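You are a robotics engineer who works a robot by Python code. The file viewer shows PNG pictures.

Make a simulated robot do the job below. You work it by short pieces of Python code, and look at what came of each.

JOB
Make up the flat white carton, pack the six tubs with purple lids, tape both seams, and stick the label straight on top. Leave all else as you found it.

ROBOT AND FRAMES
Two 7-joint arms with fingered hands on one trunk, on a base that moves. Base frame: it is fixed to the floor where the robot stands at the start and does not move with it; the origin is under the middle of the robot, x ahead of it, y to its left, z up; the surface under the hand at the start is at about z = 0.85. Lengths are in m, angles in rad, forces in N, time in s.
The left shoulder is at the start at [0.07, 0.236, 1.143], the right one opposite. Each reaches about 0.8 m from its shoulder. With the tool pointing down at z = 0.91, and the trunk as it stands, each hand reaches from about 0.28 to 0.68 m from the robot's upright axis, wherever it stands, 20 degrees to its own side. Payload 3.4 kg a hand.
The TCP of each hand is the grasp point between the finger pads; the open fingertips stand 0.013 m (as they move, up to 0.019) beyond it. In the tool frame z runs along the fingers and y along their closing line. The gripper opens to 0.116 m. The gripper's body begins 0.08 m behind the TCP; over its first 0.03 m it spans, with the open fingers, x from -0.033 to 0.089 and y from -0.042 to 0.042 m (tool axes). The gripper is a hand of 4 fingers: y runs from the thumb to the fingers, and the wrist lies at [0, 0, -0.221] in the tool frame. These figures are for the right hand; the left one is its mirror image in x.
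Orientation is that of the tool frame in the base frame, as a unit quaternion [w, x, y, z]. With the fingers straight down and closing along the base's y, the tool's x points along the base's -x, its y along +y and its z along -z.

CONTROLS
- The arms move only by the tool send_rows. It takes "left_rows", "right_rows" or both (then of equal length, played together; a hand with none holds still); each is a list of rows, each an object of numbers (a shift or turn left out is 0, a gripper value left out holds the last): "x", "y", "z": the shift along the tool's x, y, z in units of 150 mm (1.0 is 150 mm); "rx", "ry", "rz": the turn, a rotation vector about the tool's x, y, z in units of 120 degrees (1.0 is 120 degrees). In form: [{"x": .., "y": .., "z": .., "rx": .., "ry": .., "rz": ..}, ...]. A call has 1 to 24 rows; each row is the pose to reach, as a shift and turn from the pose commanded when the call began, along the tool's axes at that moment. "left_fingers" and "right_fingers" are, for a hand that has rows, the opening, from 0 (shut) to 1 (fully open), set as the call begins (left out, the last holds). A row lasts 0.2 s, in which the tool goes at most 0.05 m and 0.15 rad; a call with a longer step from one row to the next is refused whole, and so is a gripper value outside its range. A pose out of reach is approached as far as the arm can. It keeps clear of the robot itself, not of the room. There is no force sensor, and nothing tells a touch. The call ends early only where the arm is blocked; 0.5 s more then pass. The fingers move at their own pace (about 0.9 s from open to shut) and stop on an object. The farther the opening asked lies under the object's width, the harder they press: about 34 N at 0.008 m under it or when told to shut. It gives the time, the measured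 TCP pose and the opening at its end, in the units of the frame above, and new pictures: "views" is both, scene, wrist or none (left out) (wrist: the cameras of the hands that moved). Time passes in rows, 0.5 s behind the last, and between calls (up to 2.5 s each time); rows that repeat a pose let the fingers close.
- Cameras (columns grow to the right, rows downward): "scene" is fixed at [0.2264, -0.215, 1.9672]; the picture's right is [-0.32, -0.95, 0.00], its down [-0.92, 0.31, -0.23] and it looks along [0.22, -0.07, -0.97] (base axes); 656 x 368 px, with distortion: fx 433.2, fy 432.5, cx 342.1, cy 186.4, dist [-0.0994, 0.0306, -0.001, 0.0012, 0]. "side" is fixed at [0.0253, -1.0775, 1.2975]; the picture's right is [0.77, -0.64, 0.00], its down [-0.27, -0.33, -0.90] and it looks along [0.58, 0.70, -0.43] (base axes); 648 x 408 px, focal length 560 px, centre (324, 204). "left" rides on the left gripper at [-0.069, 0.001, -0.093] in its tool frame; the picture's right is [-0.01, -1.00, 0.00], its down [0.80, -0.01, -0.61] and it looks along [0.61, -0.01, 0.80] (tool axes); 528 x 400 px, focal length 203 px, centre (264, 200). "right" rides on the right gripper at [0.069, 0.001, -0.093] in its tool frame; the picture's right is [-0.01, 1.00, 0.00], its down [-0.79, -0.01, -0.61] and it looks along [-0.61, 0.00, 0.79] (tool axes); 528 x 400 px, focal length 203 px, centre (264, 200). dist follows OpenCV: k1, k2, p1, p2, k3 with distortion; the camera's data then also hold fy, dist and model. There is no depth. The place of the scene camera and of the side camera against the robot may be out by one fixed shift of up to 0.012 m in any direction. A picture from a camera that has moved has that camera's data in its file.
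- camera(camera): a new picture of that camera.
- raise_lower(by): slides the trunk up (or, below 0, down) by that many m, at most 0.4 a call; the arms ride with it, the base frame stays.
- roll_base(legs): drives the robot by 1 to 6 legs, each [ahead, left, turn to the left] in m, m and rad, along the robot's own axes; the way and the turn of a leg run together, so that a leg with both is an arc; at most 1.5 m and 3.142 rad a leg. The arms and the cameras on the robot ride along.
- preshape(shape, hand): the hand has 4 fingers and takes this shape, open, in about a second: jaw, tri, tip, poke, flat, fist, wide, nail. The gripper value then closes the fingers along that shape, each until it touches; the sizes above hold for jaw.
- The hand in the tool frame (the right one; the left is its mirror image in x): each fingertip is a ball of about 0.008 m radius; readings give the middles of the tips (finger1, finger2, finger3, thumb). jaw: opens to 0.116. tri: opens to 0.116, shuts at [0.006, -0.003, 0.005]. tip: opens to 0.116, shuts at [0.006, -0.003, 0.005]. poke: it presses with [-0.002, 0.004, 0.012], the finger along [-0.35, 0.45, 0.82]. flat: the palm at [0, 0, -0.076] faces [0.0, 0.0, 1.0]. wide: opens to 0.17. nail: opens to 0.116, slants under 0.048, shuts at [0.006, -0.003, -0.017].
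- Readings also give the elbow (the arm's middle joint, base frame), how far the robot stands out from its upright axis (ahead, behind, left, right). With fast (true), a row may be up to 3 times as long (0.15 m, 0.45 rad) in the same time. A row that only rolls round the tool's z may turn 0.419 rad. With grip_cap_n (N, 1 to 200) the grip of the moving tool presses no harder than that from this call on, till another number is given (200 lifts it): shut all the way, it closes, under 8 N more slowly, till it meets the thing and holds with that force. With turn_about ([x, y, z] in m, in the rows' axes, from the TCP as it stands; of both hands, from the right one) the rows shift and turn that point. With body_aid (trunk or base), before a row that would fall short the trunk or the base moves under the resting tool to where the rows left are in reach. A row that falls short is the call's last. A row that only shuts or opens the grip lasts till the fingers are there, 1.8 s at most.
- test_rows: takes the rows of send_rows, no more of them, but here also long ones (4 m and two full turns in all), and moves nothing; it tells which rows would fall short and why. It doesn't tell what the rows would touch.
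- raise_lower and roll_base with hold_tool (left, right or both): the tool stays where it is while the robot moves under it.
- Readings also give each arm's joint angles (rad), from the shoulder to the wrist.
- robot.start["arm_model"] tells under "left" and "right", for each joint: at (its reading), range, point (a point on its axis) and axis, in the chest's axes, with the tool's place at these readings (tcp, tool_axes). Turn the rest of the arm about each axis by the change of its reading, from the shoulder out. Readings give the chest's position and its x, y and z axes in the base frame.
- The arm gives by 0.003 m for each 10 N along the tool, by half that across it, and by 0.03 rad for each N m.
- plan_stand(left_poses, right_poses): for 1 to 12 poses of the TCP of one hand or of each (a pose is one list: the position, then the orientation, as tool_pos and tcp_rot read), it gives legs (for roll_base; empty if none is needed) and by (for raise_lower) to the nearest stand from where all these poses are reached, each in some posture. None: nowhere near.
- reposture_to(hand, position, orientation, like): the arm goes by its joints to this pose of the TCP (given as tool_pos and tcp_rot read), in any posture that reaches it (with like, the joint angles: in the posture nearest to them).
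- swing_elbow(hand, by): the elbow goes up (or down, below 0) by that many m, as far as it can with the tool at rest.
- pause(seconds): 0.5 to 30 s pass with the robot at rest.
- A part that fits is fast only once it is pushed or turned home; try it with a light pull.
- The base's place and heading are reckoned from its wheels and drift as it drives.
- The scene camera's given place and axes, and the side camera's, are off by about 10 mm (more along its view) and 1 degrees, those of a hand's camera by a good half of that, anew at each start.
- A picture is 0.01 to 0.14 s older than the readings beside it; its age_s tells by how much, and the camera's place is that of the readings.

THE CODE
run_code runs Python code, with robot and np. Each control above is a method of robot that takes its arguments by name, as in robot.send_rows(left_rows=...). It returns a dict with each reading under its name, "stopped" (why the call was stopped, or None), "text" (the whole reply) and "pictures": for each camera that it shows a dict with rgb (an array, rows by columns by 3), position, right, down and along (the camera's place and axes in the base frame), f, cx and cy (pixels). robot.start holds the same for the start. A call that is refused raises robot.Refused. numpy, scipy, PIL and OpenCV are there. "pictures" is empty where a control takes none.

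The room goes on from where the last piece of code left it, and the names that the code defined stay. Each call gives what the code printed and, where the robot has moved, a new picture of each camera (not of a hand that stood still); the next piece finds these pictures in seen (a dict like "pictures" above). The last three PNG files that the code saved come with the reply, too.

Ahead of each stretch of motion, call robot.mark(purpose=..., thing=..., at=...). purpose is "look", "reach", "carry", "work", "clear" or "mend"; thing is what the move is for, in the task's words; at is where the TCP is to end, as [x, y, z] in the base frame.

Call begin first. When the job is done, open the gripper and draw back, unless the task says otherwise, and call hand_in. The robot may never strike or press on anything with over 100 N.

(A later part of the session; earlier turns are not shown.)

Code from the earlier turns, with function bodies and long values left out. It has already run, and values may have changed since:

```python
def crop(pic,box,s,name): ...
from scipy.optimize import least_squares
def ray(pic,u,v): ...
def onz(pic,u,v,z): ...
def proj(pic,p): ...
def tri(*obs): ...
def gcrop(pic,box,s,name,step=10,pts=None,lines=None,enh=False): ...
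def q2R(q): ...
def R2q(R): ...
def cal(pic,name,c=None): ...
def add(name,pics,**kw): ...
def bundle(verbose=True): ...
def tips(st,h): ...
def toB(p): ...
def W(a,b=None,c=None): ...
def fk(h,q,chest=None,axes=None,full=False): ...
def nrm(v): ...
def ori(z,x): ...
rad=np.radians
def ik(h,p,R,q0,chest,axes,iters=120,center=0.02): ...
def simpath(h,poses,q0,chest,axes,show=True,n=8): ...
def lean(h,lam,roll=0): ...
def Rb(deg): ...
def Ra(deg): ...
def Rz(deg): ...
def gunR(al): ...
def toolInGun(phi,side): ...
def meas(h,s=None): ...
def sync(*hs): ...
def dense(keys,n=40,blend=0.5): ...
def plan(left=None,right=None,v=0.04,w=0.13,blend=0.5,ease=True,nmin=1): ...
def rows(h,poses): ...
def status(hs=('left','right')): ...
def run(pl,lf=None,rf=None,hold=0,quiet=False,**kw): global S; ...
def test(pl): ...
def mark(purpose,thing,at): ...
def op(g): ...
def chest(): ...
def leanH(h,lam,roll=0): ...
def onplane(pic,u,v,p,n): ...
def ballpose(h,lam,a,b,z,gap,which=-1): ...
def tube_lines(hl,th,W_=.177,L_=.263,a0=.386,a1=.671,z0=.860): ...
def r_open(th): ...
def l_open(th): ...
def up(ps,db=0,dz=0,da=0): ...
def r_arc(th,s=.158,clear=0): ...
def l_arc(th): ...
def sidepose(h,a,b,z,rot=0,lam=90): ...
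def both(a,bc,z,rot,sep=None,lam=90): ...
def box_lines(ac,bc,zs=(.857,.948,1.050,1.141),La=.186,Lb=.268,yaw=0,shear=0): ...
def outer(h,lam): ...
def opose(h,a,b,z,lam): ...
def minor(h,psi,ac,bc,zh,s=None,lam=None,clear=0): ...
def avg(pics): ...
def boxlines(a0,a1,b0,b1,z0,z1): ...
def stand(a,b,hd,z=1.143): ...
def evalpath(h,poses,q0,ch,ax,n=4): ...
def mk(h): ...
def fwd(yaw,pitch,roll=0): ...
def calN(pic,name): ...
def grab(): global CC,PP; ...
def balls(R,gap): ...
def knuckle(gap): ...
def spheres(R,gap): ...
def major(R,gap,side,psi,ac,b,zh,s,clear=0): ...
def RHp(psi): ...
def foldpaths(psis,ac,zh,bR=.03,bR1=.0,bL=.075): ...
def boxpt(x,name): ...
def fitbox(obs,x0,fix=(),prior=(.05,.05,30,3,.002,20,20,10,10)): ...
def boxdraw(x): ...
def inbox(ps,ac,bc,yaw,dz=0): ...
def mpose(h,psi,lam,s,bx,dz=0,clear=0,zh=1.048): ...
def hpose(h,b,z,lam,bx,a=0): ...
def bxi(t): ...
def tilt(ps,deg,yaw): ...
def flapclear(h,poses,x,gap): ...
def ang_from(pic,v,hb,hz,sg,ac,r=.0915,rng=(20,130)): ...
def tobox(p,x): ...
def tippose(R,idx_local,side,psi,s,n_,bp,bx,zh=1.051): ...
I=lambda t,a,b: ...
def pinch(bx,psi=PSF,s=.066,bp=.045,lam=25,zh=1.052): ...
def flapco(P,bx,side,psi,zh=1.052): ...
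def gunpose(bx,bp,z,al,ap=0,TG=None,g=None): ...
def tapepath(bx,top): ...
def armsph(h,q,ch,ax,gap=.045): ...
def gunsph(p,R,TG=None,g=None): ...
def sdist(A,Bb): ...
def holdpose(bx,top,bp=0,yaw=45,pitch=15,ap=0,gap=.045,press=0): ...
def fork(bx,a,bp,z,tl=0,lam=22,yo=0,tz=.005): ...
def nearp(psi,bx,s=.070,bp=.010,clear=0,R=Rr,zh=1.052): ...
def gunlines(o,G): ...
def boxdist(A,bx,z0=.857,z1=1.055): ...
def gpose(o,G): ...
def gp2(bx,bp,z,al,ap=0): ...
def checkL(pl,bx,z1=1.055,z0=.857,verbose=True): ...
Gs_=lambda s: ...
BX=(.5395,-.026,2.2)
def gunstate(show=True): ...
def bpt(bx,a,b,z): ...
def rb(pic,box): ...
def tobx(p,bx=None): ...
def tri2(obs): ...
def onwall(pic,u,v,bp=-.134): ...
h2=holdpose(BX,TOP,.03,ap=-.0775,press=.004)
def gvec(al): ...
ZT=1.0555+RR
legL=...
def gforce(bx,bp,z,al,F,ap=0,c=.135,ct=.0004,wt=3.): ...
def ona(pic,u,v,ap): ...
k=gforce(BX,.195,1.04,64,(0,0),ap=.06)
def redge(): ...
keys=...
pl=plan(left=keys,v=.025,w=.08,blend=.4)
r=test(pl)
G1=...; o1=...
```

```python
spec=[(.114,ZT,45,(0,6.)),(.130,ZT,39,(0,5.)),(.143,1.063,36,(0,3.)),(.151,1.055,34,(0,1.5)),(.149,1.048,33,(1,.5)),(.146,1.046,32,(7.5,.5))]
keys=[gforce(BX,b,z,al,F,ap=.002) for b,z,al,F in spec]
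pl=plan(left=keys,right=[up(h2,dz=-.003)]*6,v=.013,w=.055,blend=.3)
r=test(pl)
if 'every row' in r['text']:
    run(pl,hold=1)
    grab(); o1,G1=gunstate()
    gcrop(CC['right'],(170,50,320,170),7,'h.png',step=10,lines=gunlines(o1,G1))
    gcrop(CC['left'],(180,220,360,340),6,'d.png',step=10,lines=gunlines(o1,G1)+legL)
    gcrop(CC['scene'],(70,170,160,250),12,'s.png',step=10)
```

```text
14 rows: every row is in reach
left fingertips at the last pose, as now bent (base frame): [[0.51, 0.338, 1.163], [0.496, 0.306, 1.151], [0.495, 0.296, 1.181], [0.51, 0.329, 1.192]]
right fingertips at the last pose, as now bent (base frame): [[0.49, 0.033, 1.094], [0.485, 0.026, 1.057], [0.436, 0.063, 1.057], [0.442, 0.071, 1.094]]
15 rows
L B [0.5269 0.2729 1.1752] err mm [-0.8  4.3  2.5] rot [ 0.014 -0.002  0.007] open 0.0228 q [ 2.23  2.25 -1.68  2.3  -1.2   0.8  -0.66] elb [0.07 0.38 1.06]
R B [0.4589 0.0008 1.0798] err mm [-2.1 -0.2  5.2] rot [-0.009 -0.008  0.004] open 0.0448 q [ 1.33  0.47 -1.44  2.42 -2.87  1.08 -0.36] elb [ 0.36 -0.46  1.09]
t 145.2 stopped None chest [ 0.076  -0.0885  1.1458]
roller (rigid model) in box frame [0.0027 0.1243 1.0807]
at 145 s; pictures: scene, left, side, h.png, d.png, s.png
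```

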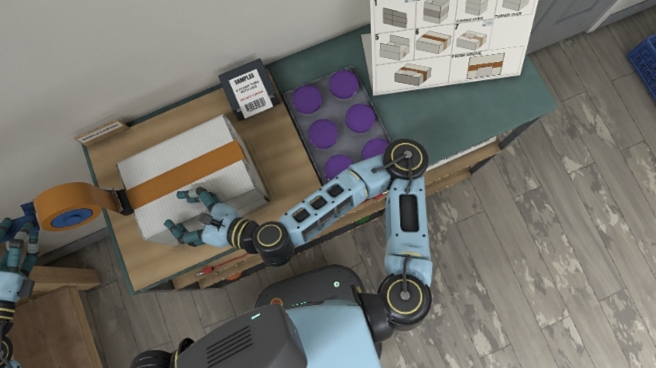

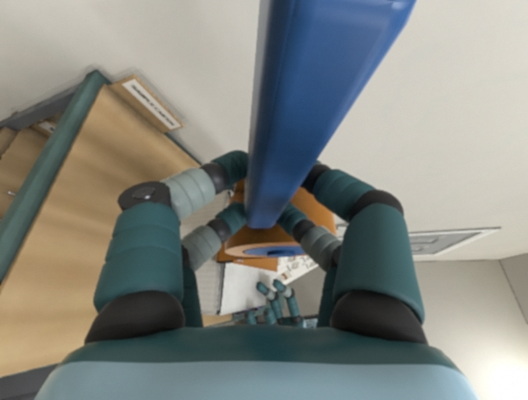

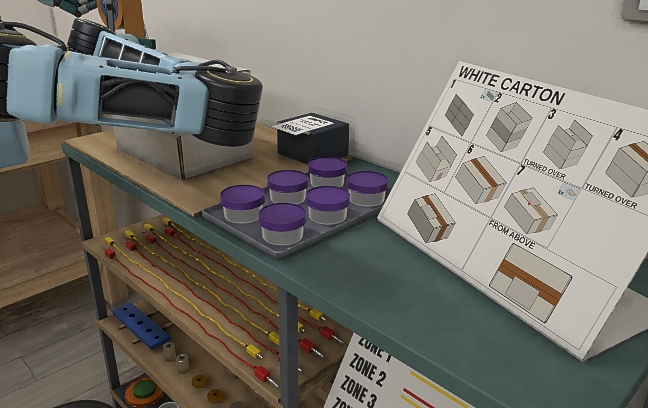

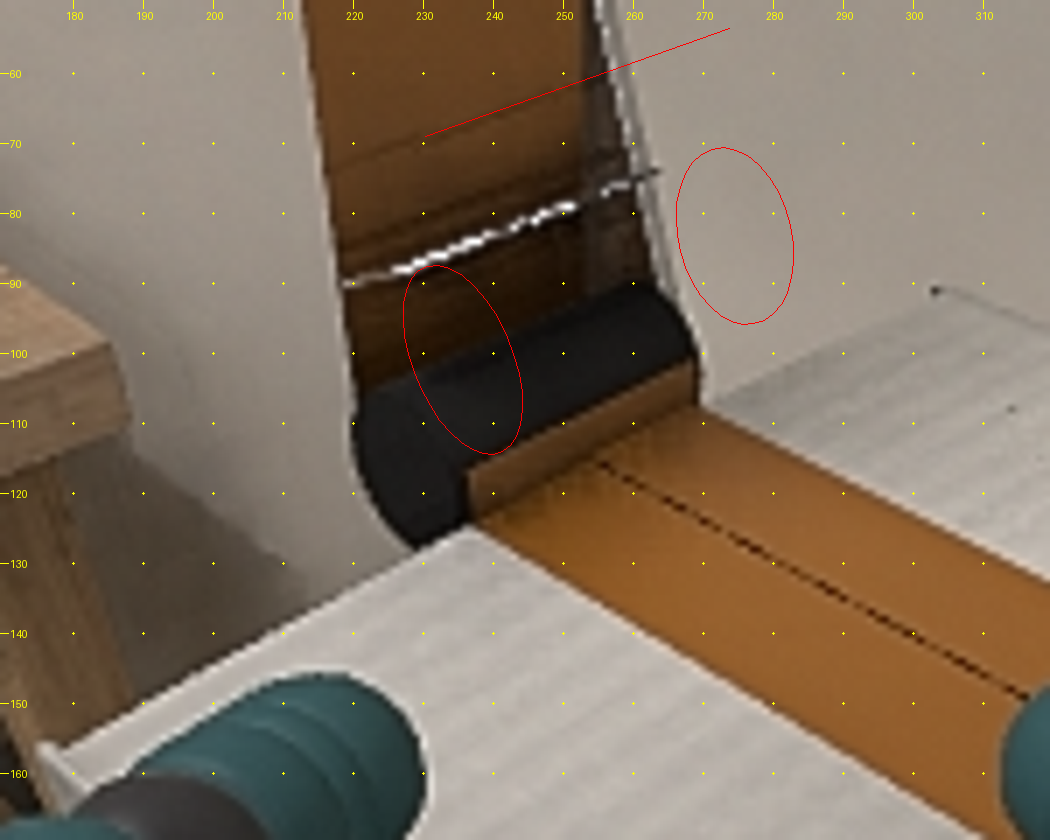

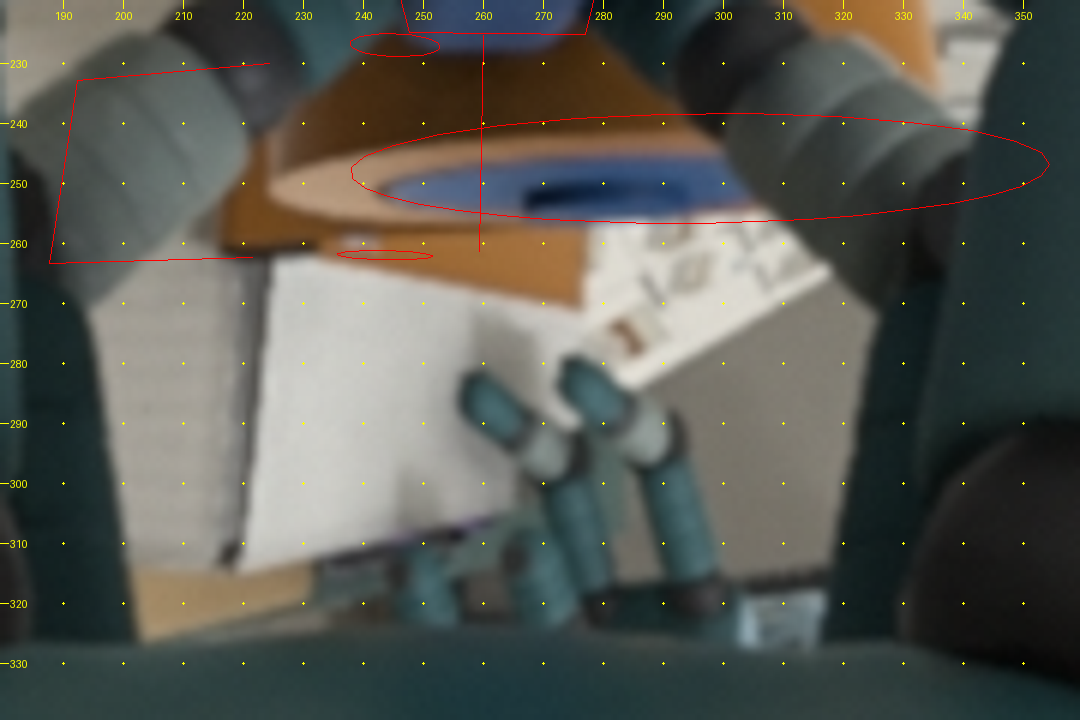

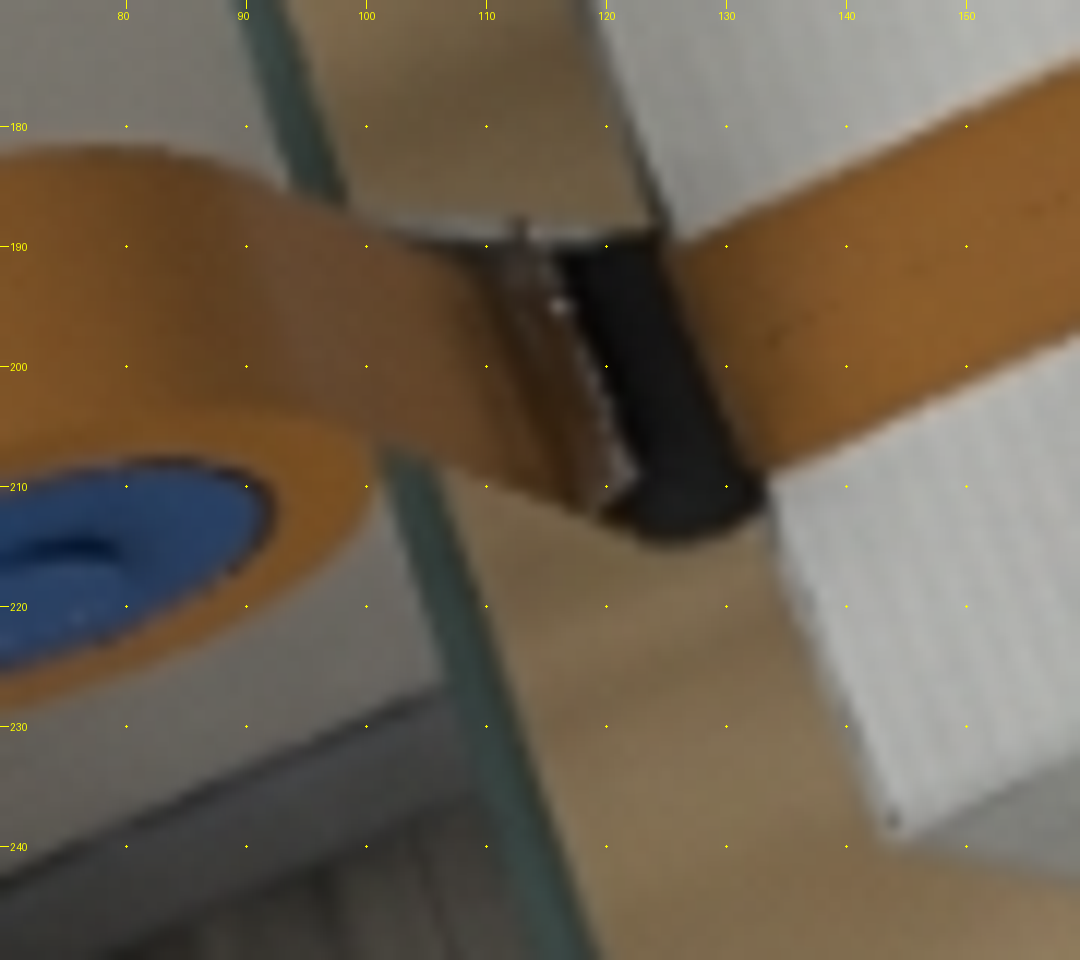

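```python
spec=[(.150,1.046,33,(2,.5)),(.149,1.040,32,(3,.5)),(.146,1.038,32,(8,.5)),(.146,1.037,32,(8.2,.5)),(.146,1.022,31,(8.2,.5)),(.146,1.004,30,(8.2,.5))]
keys=[gforce(BX,b,z,al,F,ap=.002) for b,z,al,F in spec]
pl=plan(left=keys,v=.007,w=.03,blend=.3)
r=test(pl)
if 'every row' in r['text']:
    run(pl); status(['right'])
    grab(); o1,G1=gunstate()
    gcrop(CC['right'],(170,50,320,170),7,'h.png',step=10)
    gcrop(CC['left'],(190,230,310,300),9,'d.png',step=10,lines=legL)
    gcrop(CC['scene'],(70,170,160,250),12,'s.png',step=10)
```

```text
15 rows: every row is in reach
left fingertips at the last pose, as now bent (base frame): [[0.508, 0.342, 1.118], [0.494, 0.309, 1.105], [0.496, 0.3, 1.135], [0.511, 0.331, 1.147]]
15 rows
L B [0.5266 0.2777 1.1291] err mm [-0.9  5.1  3.7] rot [-0.03  -0.004  0.005] open 0.0232 q [ 2.26  2.37 -1.85  2.31 -1.16  0.73 -0.79] elb [0.05 0.36 1.03]
t 148.8 stopped None chest [ 0.0758 -0.0884  1.1454]
R B [0.4602 0.0002 1.0788] err mm [-0.7 -0.9  4.2] rot [-0.009 -0.01  -0.002] open 0.0447 q [ 1.33  0.48 -1.44  2.42 -2.87  1.09 -0.36] elb [ 0.36 -0.46  1.09]
t 148.8 stopped None chest [ 0.0758 -0.0884  1.1454]
roller (rigid model) in box frame [0.0025 0.1217 1.0499]
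at 149 s; pictures: scene, left, side, h.png, d.png, s.png
```

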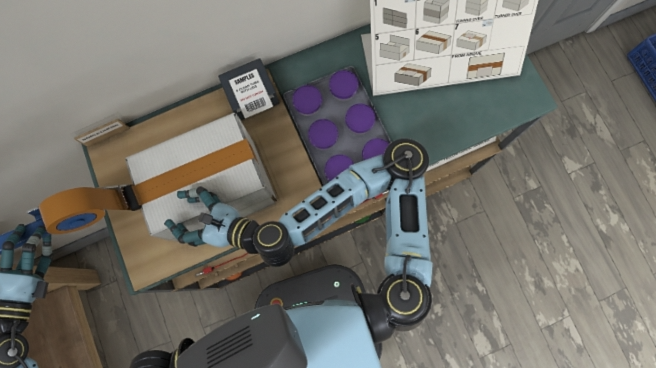

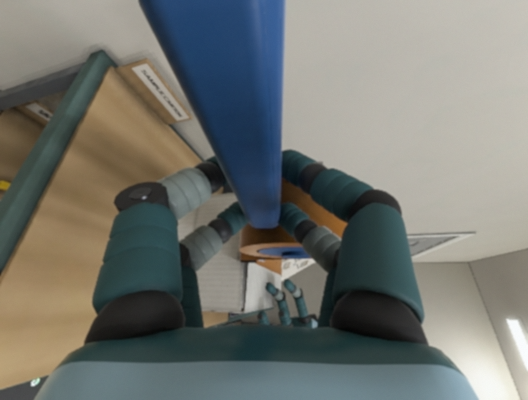

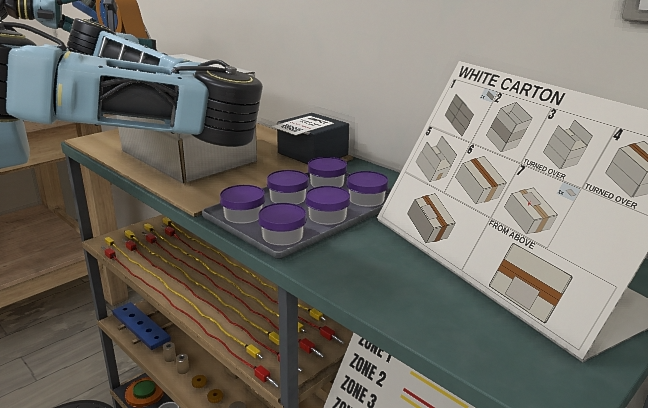

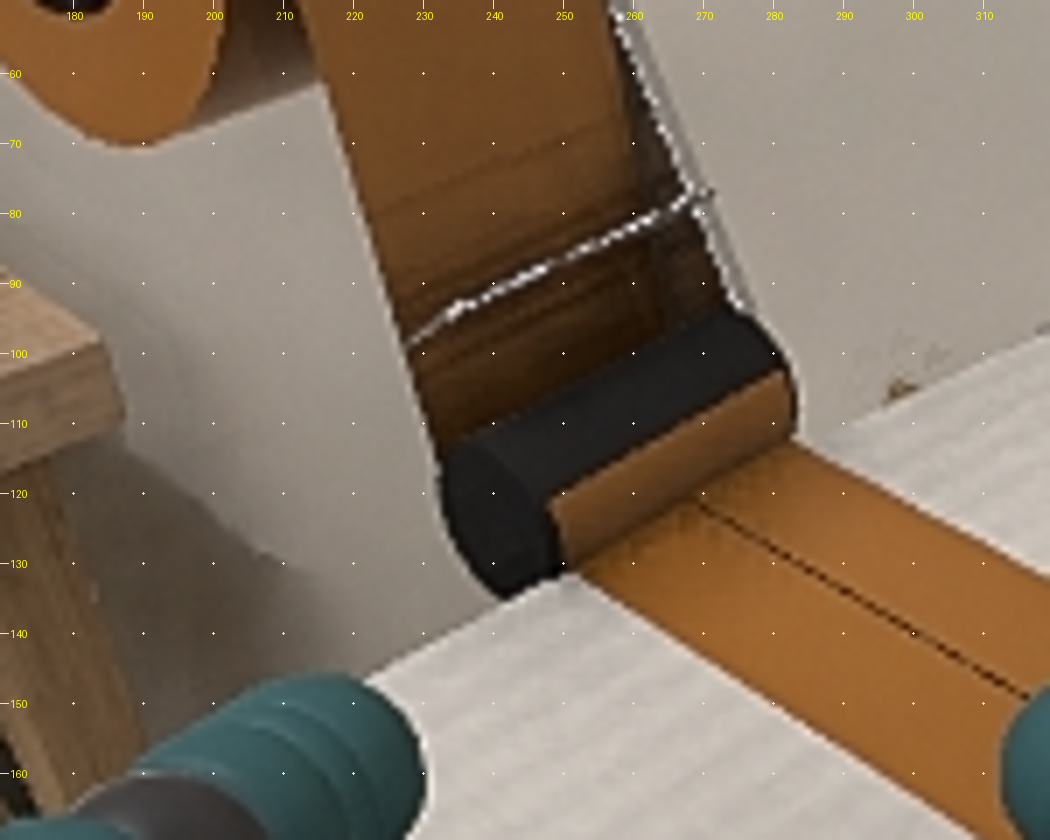

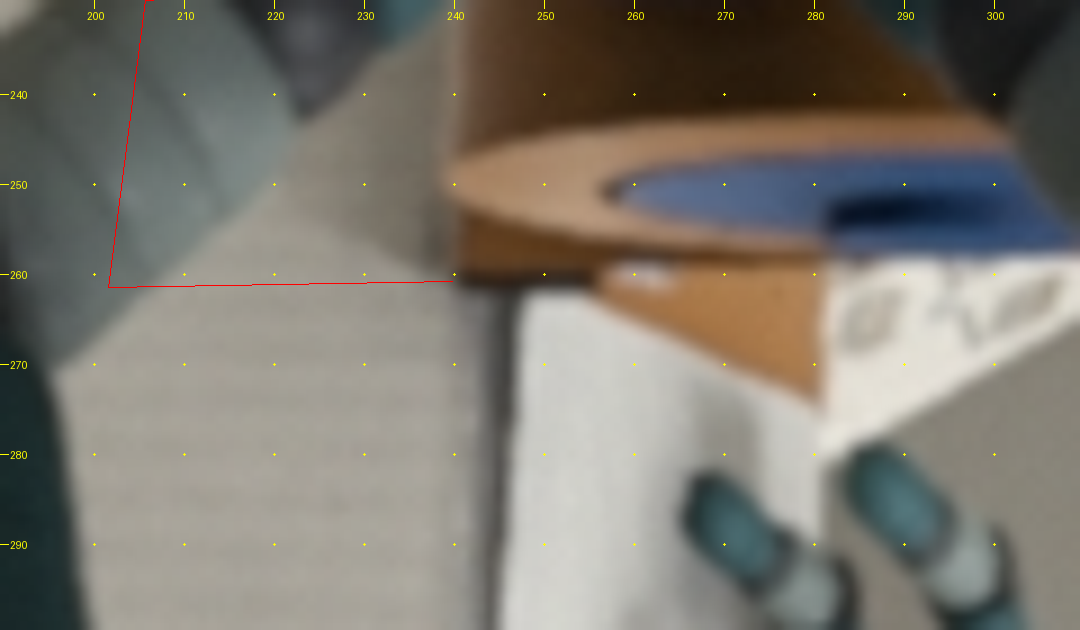

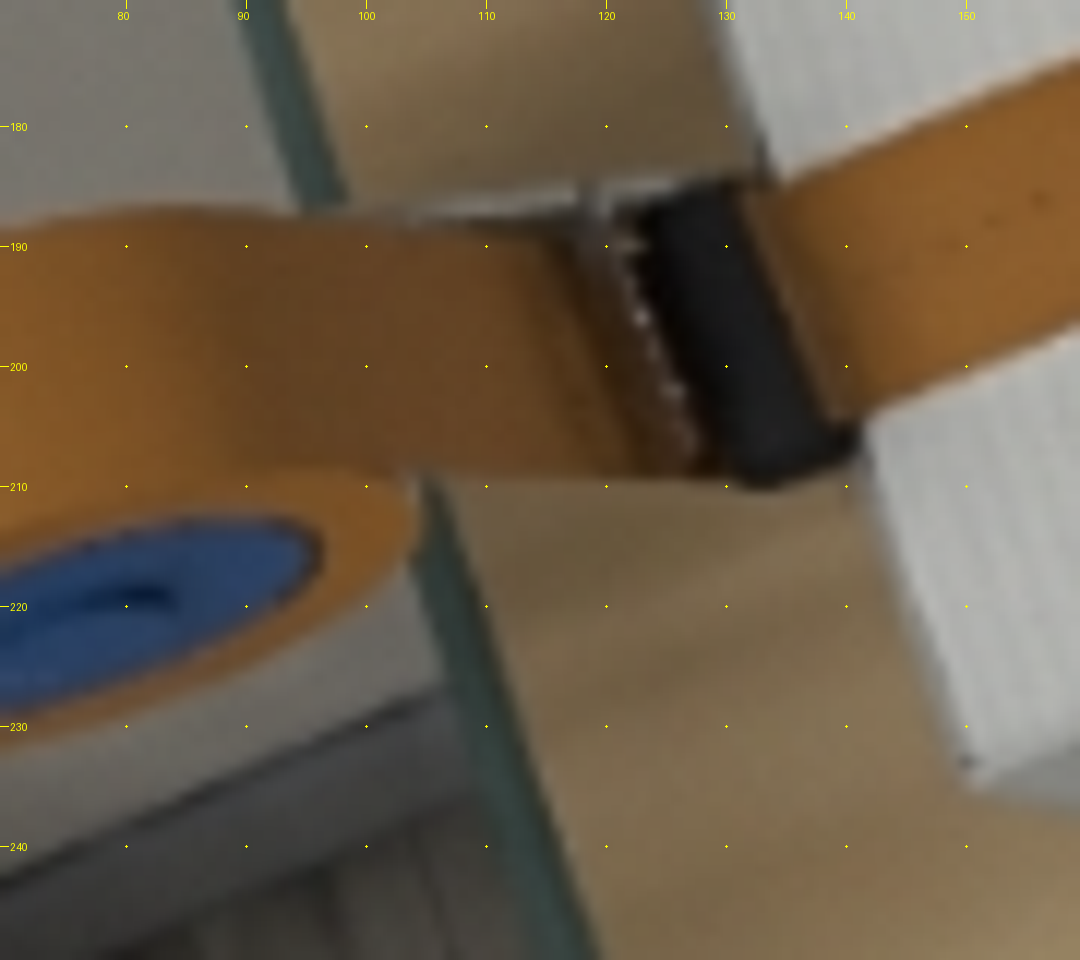

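```python
gcrop(CC['scene'],(110,100,290,250),6.5,'s.png',step=10)
gcrop(CC['right'],(160,60,400,220),5,'h.png',step=10)
gcrop(CC['left'],(170,170,330,330),6,'d.png',step=10)
for nm,(u,v),ap in(('near',(241,124),-.023),('far',(275,104),.029)): print(nm,np.round(ona(CC['right'],u,v,ap),4))
p,res=tri2([(CC['right'],241,124),(CC['scene'],135.5,207.3),(CC['left'],247.5,260.5)]); print(np.round(tobx(p),4),res)
```

```text
near [-0.023   0.1187  1.0594]
far [0.029  0.1214 1.0597]
[-0.0212  0.122   1.0574] [array([-0.7, -0.2]), array([0.5, 0.3]), array([ 0.2, -0.9])]
at 149 s; pictures: s.png, h.png, d.png
```

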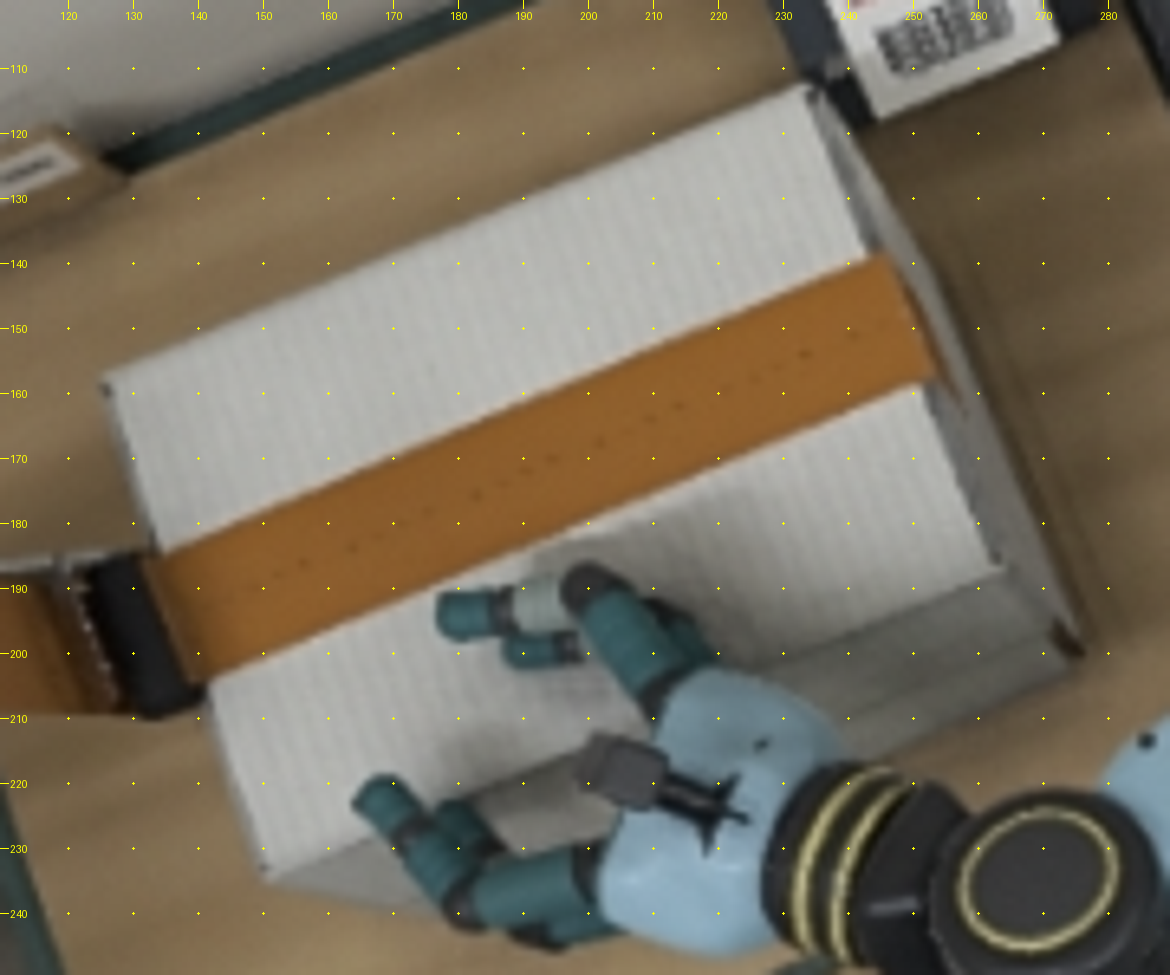

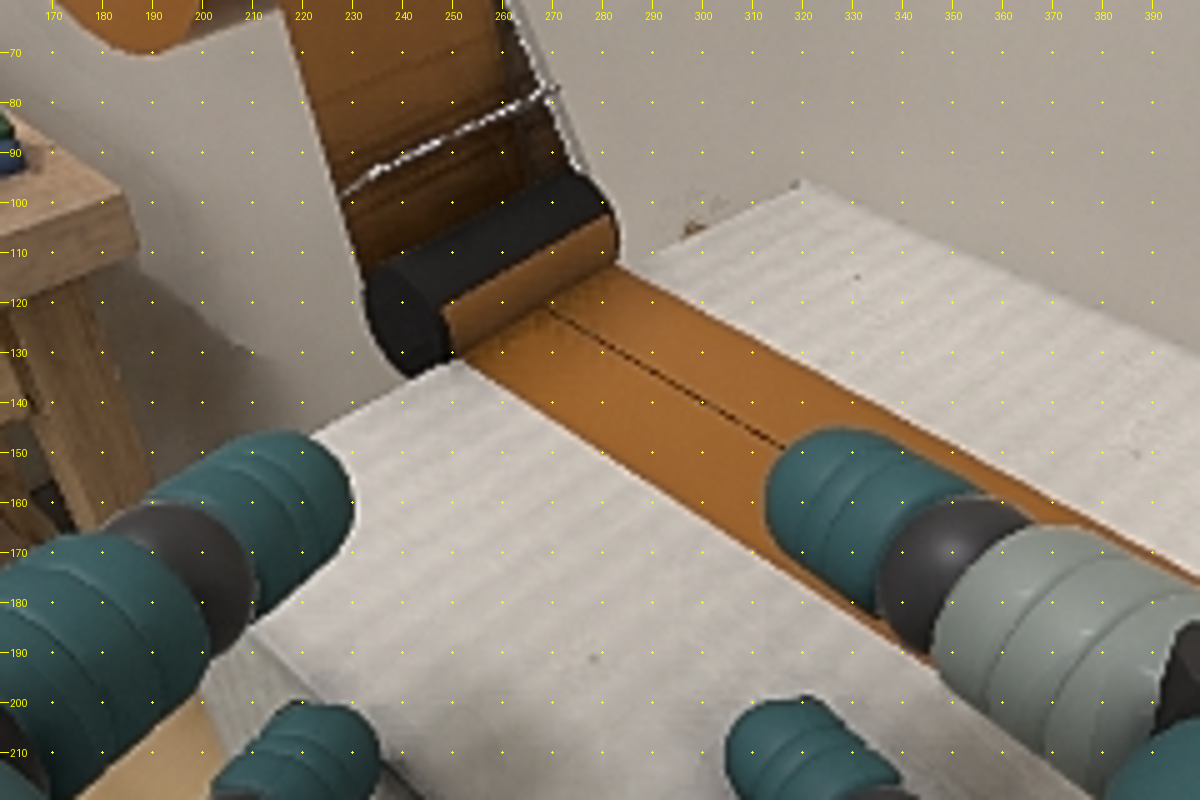

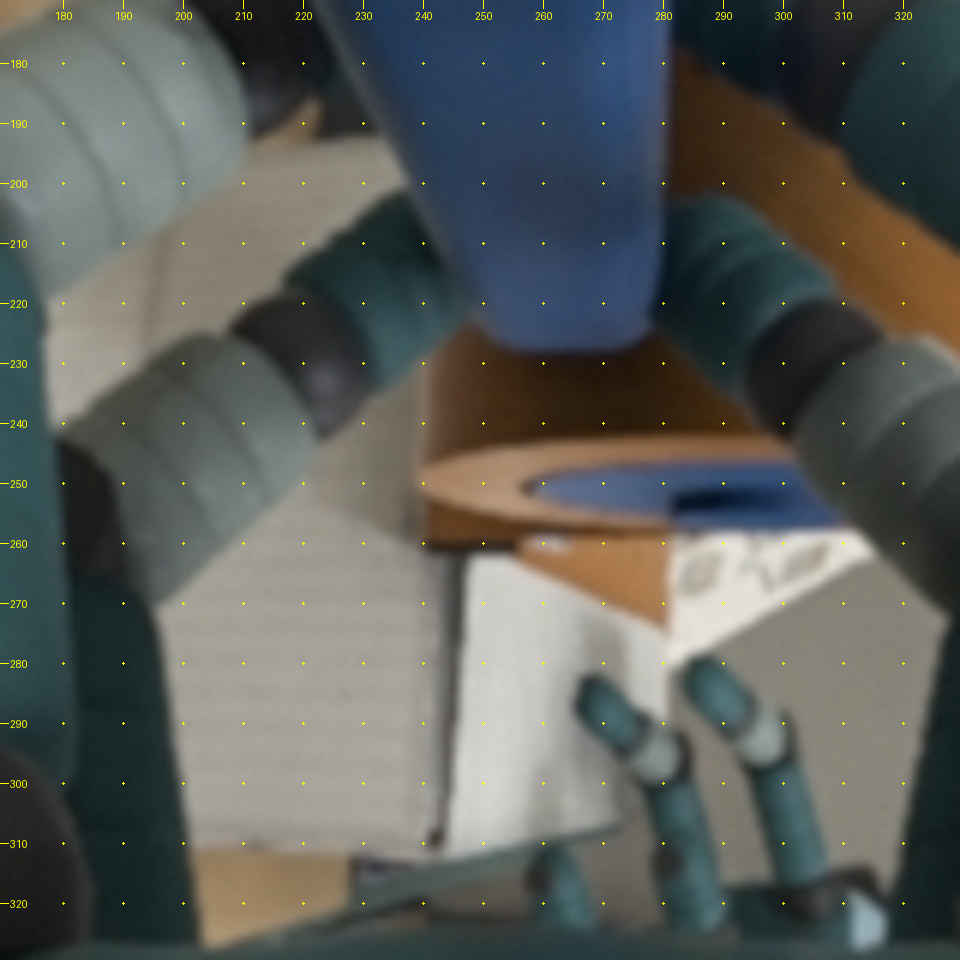

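```python
def cpt(x,n):
    sa=-1 if n[0]=='N' else 1; sb=-1 if n[1]=='R' else 1
    e1=np.array([np.cos(rad(x[2]-x[3])),np.sin(rad(x[2]-x[3])),0]); e2=np.array([-np.sin(rad(x[2])),np.cos(rad(x[2])),0])
    return W(np.array([x[0],x[1],x[4]])+sa*x[5]*e1+sb*x[6]*e2)
def fittop(obs,x0,pr=(.05,.05,20,3,.002,.002,.002)):
    x0=np.array(x0,float)
    f=lambda x:np.r_[np.concatenate([(proj(p,cpt(x,n))[0]-[u,v])/.7 for p,n,u,v in obs]),(x-x0)/np.array(pr)]
    s=least_squares(f,x0,x_scale=np.array(pr),loss='soft_l1'); print('top',np.round(s.x,4),np.round(s.fun[:2*len(obs)]*.7,1)); return s.x
sc=CC['scene']
XT=fittop([(sc,'FL',125,157.3),(sc,'FR',234.5,112),(sc,'NR',264,187),(sc,'NL',150.5,235.5),(CC['right'],'FL',319,95.5),(CC['left'],'NL',242,312)],[.539,-.046,0,0,1.054,.0915,.134])
BX0=BX; BX=(XT[0],XT[1],XT[2])
print(np.round(tobx(p),4))
for u,v in[(247,265),(244.5,305)]: print('flap end',np.round(tobx(onz(CC['left'],u,v,1.0555)),4))
for u,v in[(251,131.5),(224,145.5),(290,110.5)]: print('flap end R',np.round(tobx(onz(CC['right'],u,v,1.0555)),4))
for u,v in[(270,122.5),(315,148)]: print('seam',np.round(tobx(onz(CC['right'],u,v,1.0555)),4))
print('crease',np.round(onwall(CC['left'],194,222,.134),4))
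```

```text
top [ 0.5393 -0.0446 -0.0733  0.4508  1.051   0.0932  0.1317] [-0.1  0.6  0.   0.   0.2 -0.1 -0.4 -0.1  0.2 -0.1  0.1  0. ]
[-0.0258  0.1396  1.0574]
flap end [-0.0329  0.1362  1.0555]
flap end [-0.0845  0.1372  1.0555]
flap end R [-0.0248  0.1248  1.0555]
flap end R [-0.057   0.1249  1.0555]
flap end R [0.0324 0.1258 1.0555]
seam [-0.0003  0.1236  1.0555]
seam [0.0008 0.0672 1.0555]
crease [0.04   0.134  0.9531]
at 149 s; pictures: none, as the robot has not moved
```

```python
BX=(.5393,-.0446,0.); GOFF=-.045
legL=[[bpt(BX,a,.134,z) for a,z in((-.024,1.048),(-.024,1.0),(.024,1.0),(.024,1.048))]]
spec=[(.141,1.058,27,(0,1.5)),(.153,1.055,28,(0,0)),(.153,1.044,28,(0,0))]
keys=[gforce(BX,b,z,al,F,ap=.001) for b,z,al,F in spec]
pl=plan(left=keys,v=.012,w=.05,blend=.3)
r=test(pl)
if 'every row' in r['text']:
    run(pl); status(['right'])
    grab(); o1,G1=gunstate()
    gcrop(CC['right'],(190,70,320,170),8,'h.png',step=10)
    gcrop(CC['left'],(190,230,310,300),9,'d.png',step=10,lines=legL)
    gcrop(CC['scene'],(90,170,170,240),13,'s.png',step=10)
```

```text
7 rows: every row is in reach
left fingertips at the last pose, as now bent (base frame): [[0.52, 0.34, 1.152], [0.504, 0.308, 1.14], [0.506, 0.296, 1.168], [0.521, 0.329, 1.18]]
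7 rows
L B [0.5378 0.2706 1.1607] err mm [0.  1.8 0.7] rot [ 0.003 -0.002 -0.001] open 0.0227 q [ 2.26  2.22 -1.76  2.25 -1.19  0.82 -0.76] elb [0.08 0.38 1.05]
t 151.7 stopped None chest [ 0.0759 -0.0909  1.1453]
R B [ 0.4607 -0.0002  1.0788] err mm [-0.3 -1.2  4.2] rot [-0.007 -0.009 -0.   ] open 0.0445 q [ 1.33  0.47 -1.44  2.41 -2.87  1.08 -0.36] elb [ 0.36 -0.45  1.09]
t 151.7 stopped None chest [ 0.0759 -0.0909  1.1453]
roller (rigid model) in box frame [0.001  0.146  1.0564]
at 152 s; pictures: scene, left, side, h.png, d.png, s.png
```

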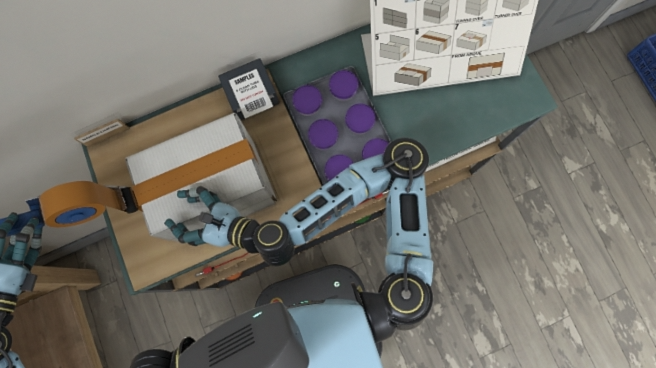

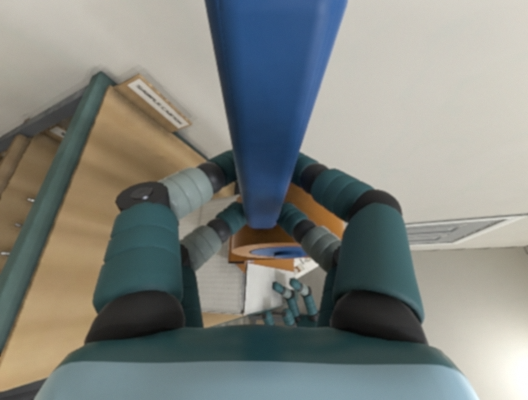

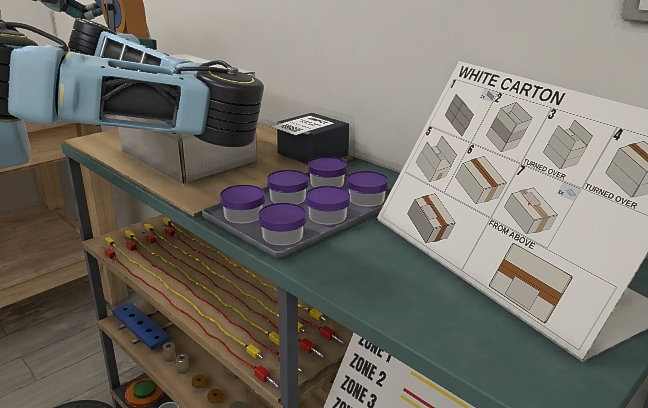

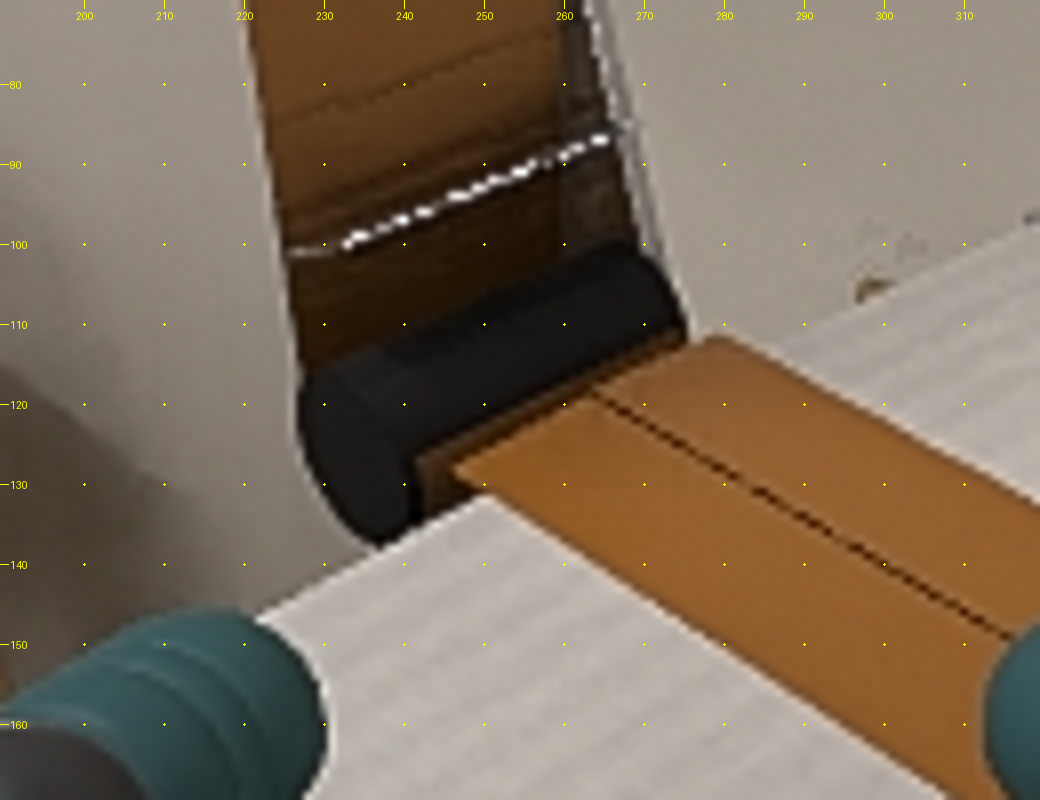

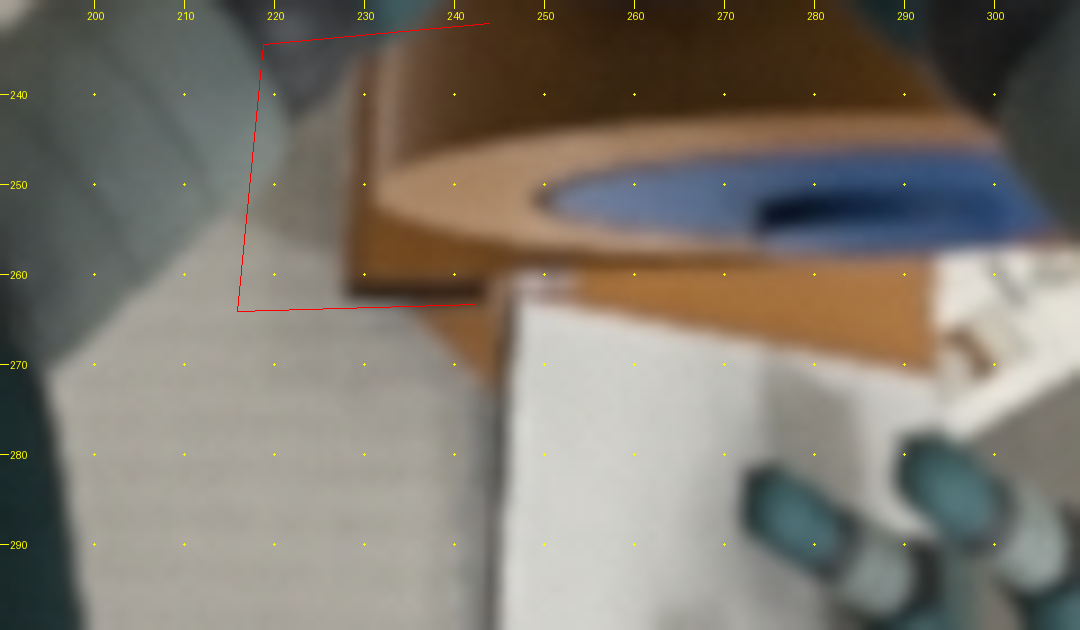

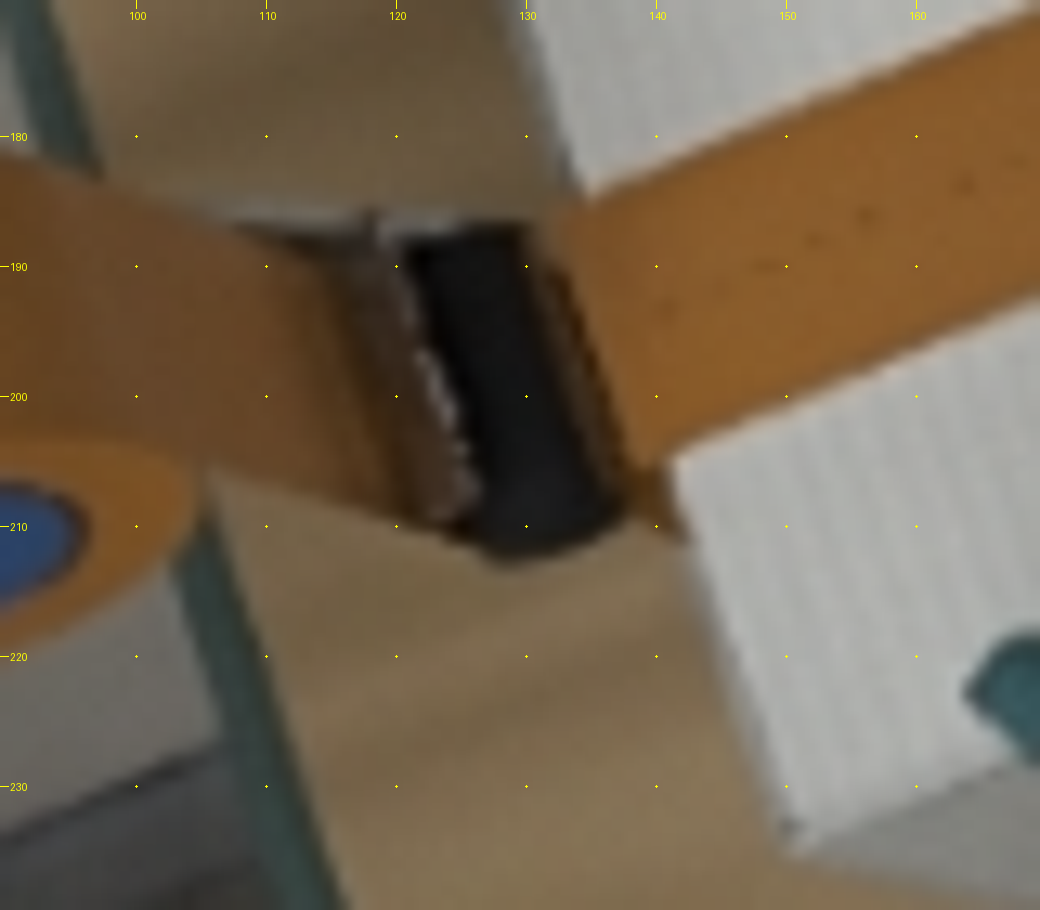

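```python
p,res=tri2([(CC['right'],234,126.5),(CC['scene'],131.5,209.5),(CC['left'],235.5,262)]); q=tobx(p); print(np.round(q,4),res)
db,dz=.153-q[1],1.044-q[2]; print(db,dz)
spec=[(.149,1.038,28,(0,0)),(.1455,1.038,28,(0,0)),(.1455,1.038,28,(6.5,0))]
keys=[gforce(BX,b+db,z+dz,al,F,ap=.001) for b,z,al,F in spec]
pl=plan(left=keys,v=.006,w=.035,blend=.3)
run(pl,hold=1); status(['right'])
grab(); o1,G1=gunstate()
gcrop(CC['right'],(190,70,320,170),8,'h.png',step=10)
gcrop(CC['left'],(190,230,310,300),9,'d.png',step=10,lines=legL)
gcrop(CC['scene'],(90,170,170,240),13,'s.png',step=10)
```

```text
[-0.0229  0.1534  1.0479] [array([-0.6,  0. ]), array([0.3, 0.1]), array([ 0.2, -0.7])]
-0.0004326461634989731 -0.003903131662229553
8 rows
L B [0.5374 0.2609 1.1502] err mm [-0.4  2.7  0.1] rot [ 0.018 -0.003  0.006] open 0.0226 q [ 2.25  2.26 -1.81  2.29 -1.17  0.74 -0.74] elb [0.07 0.37 1.04]
t 154.0 stopped None chest [ 0.0754 -0.0887  1.1452]
R B [0.4607 0.0005 1.0788] err mm [-0.3 -0.5  4.2] rot [-0.007 -0.009 -0.   ] open 0.0449 q [ 1.33  0.47 -1.44  2.42 -2.87  1.08 -0.36] elb [ 0.36 -0.46  1.09]
t 154.0 stopped None chest [ 0.0754 -0.0887  1.1452]
roller (rigid model) in box frame [0.002  0.1279 1.061 ]
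at 154 s; pictures: scene, left, side, h.png, d.png, s.png
```

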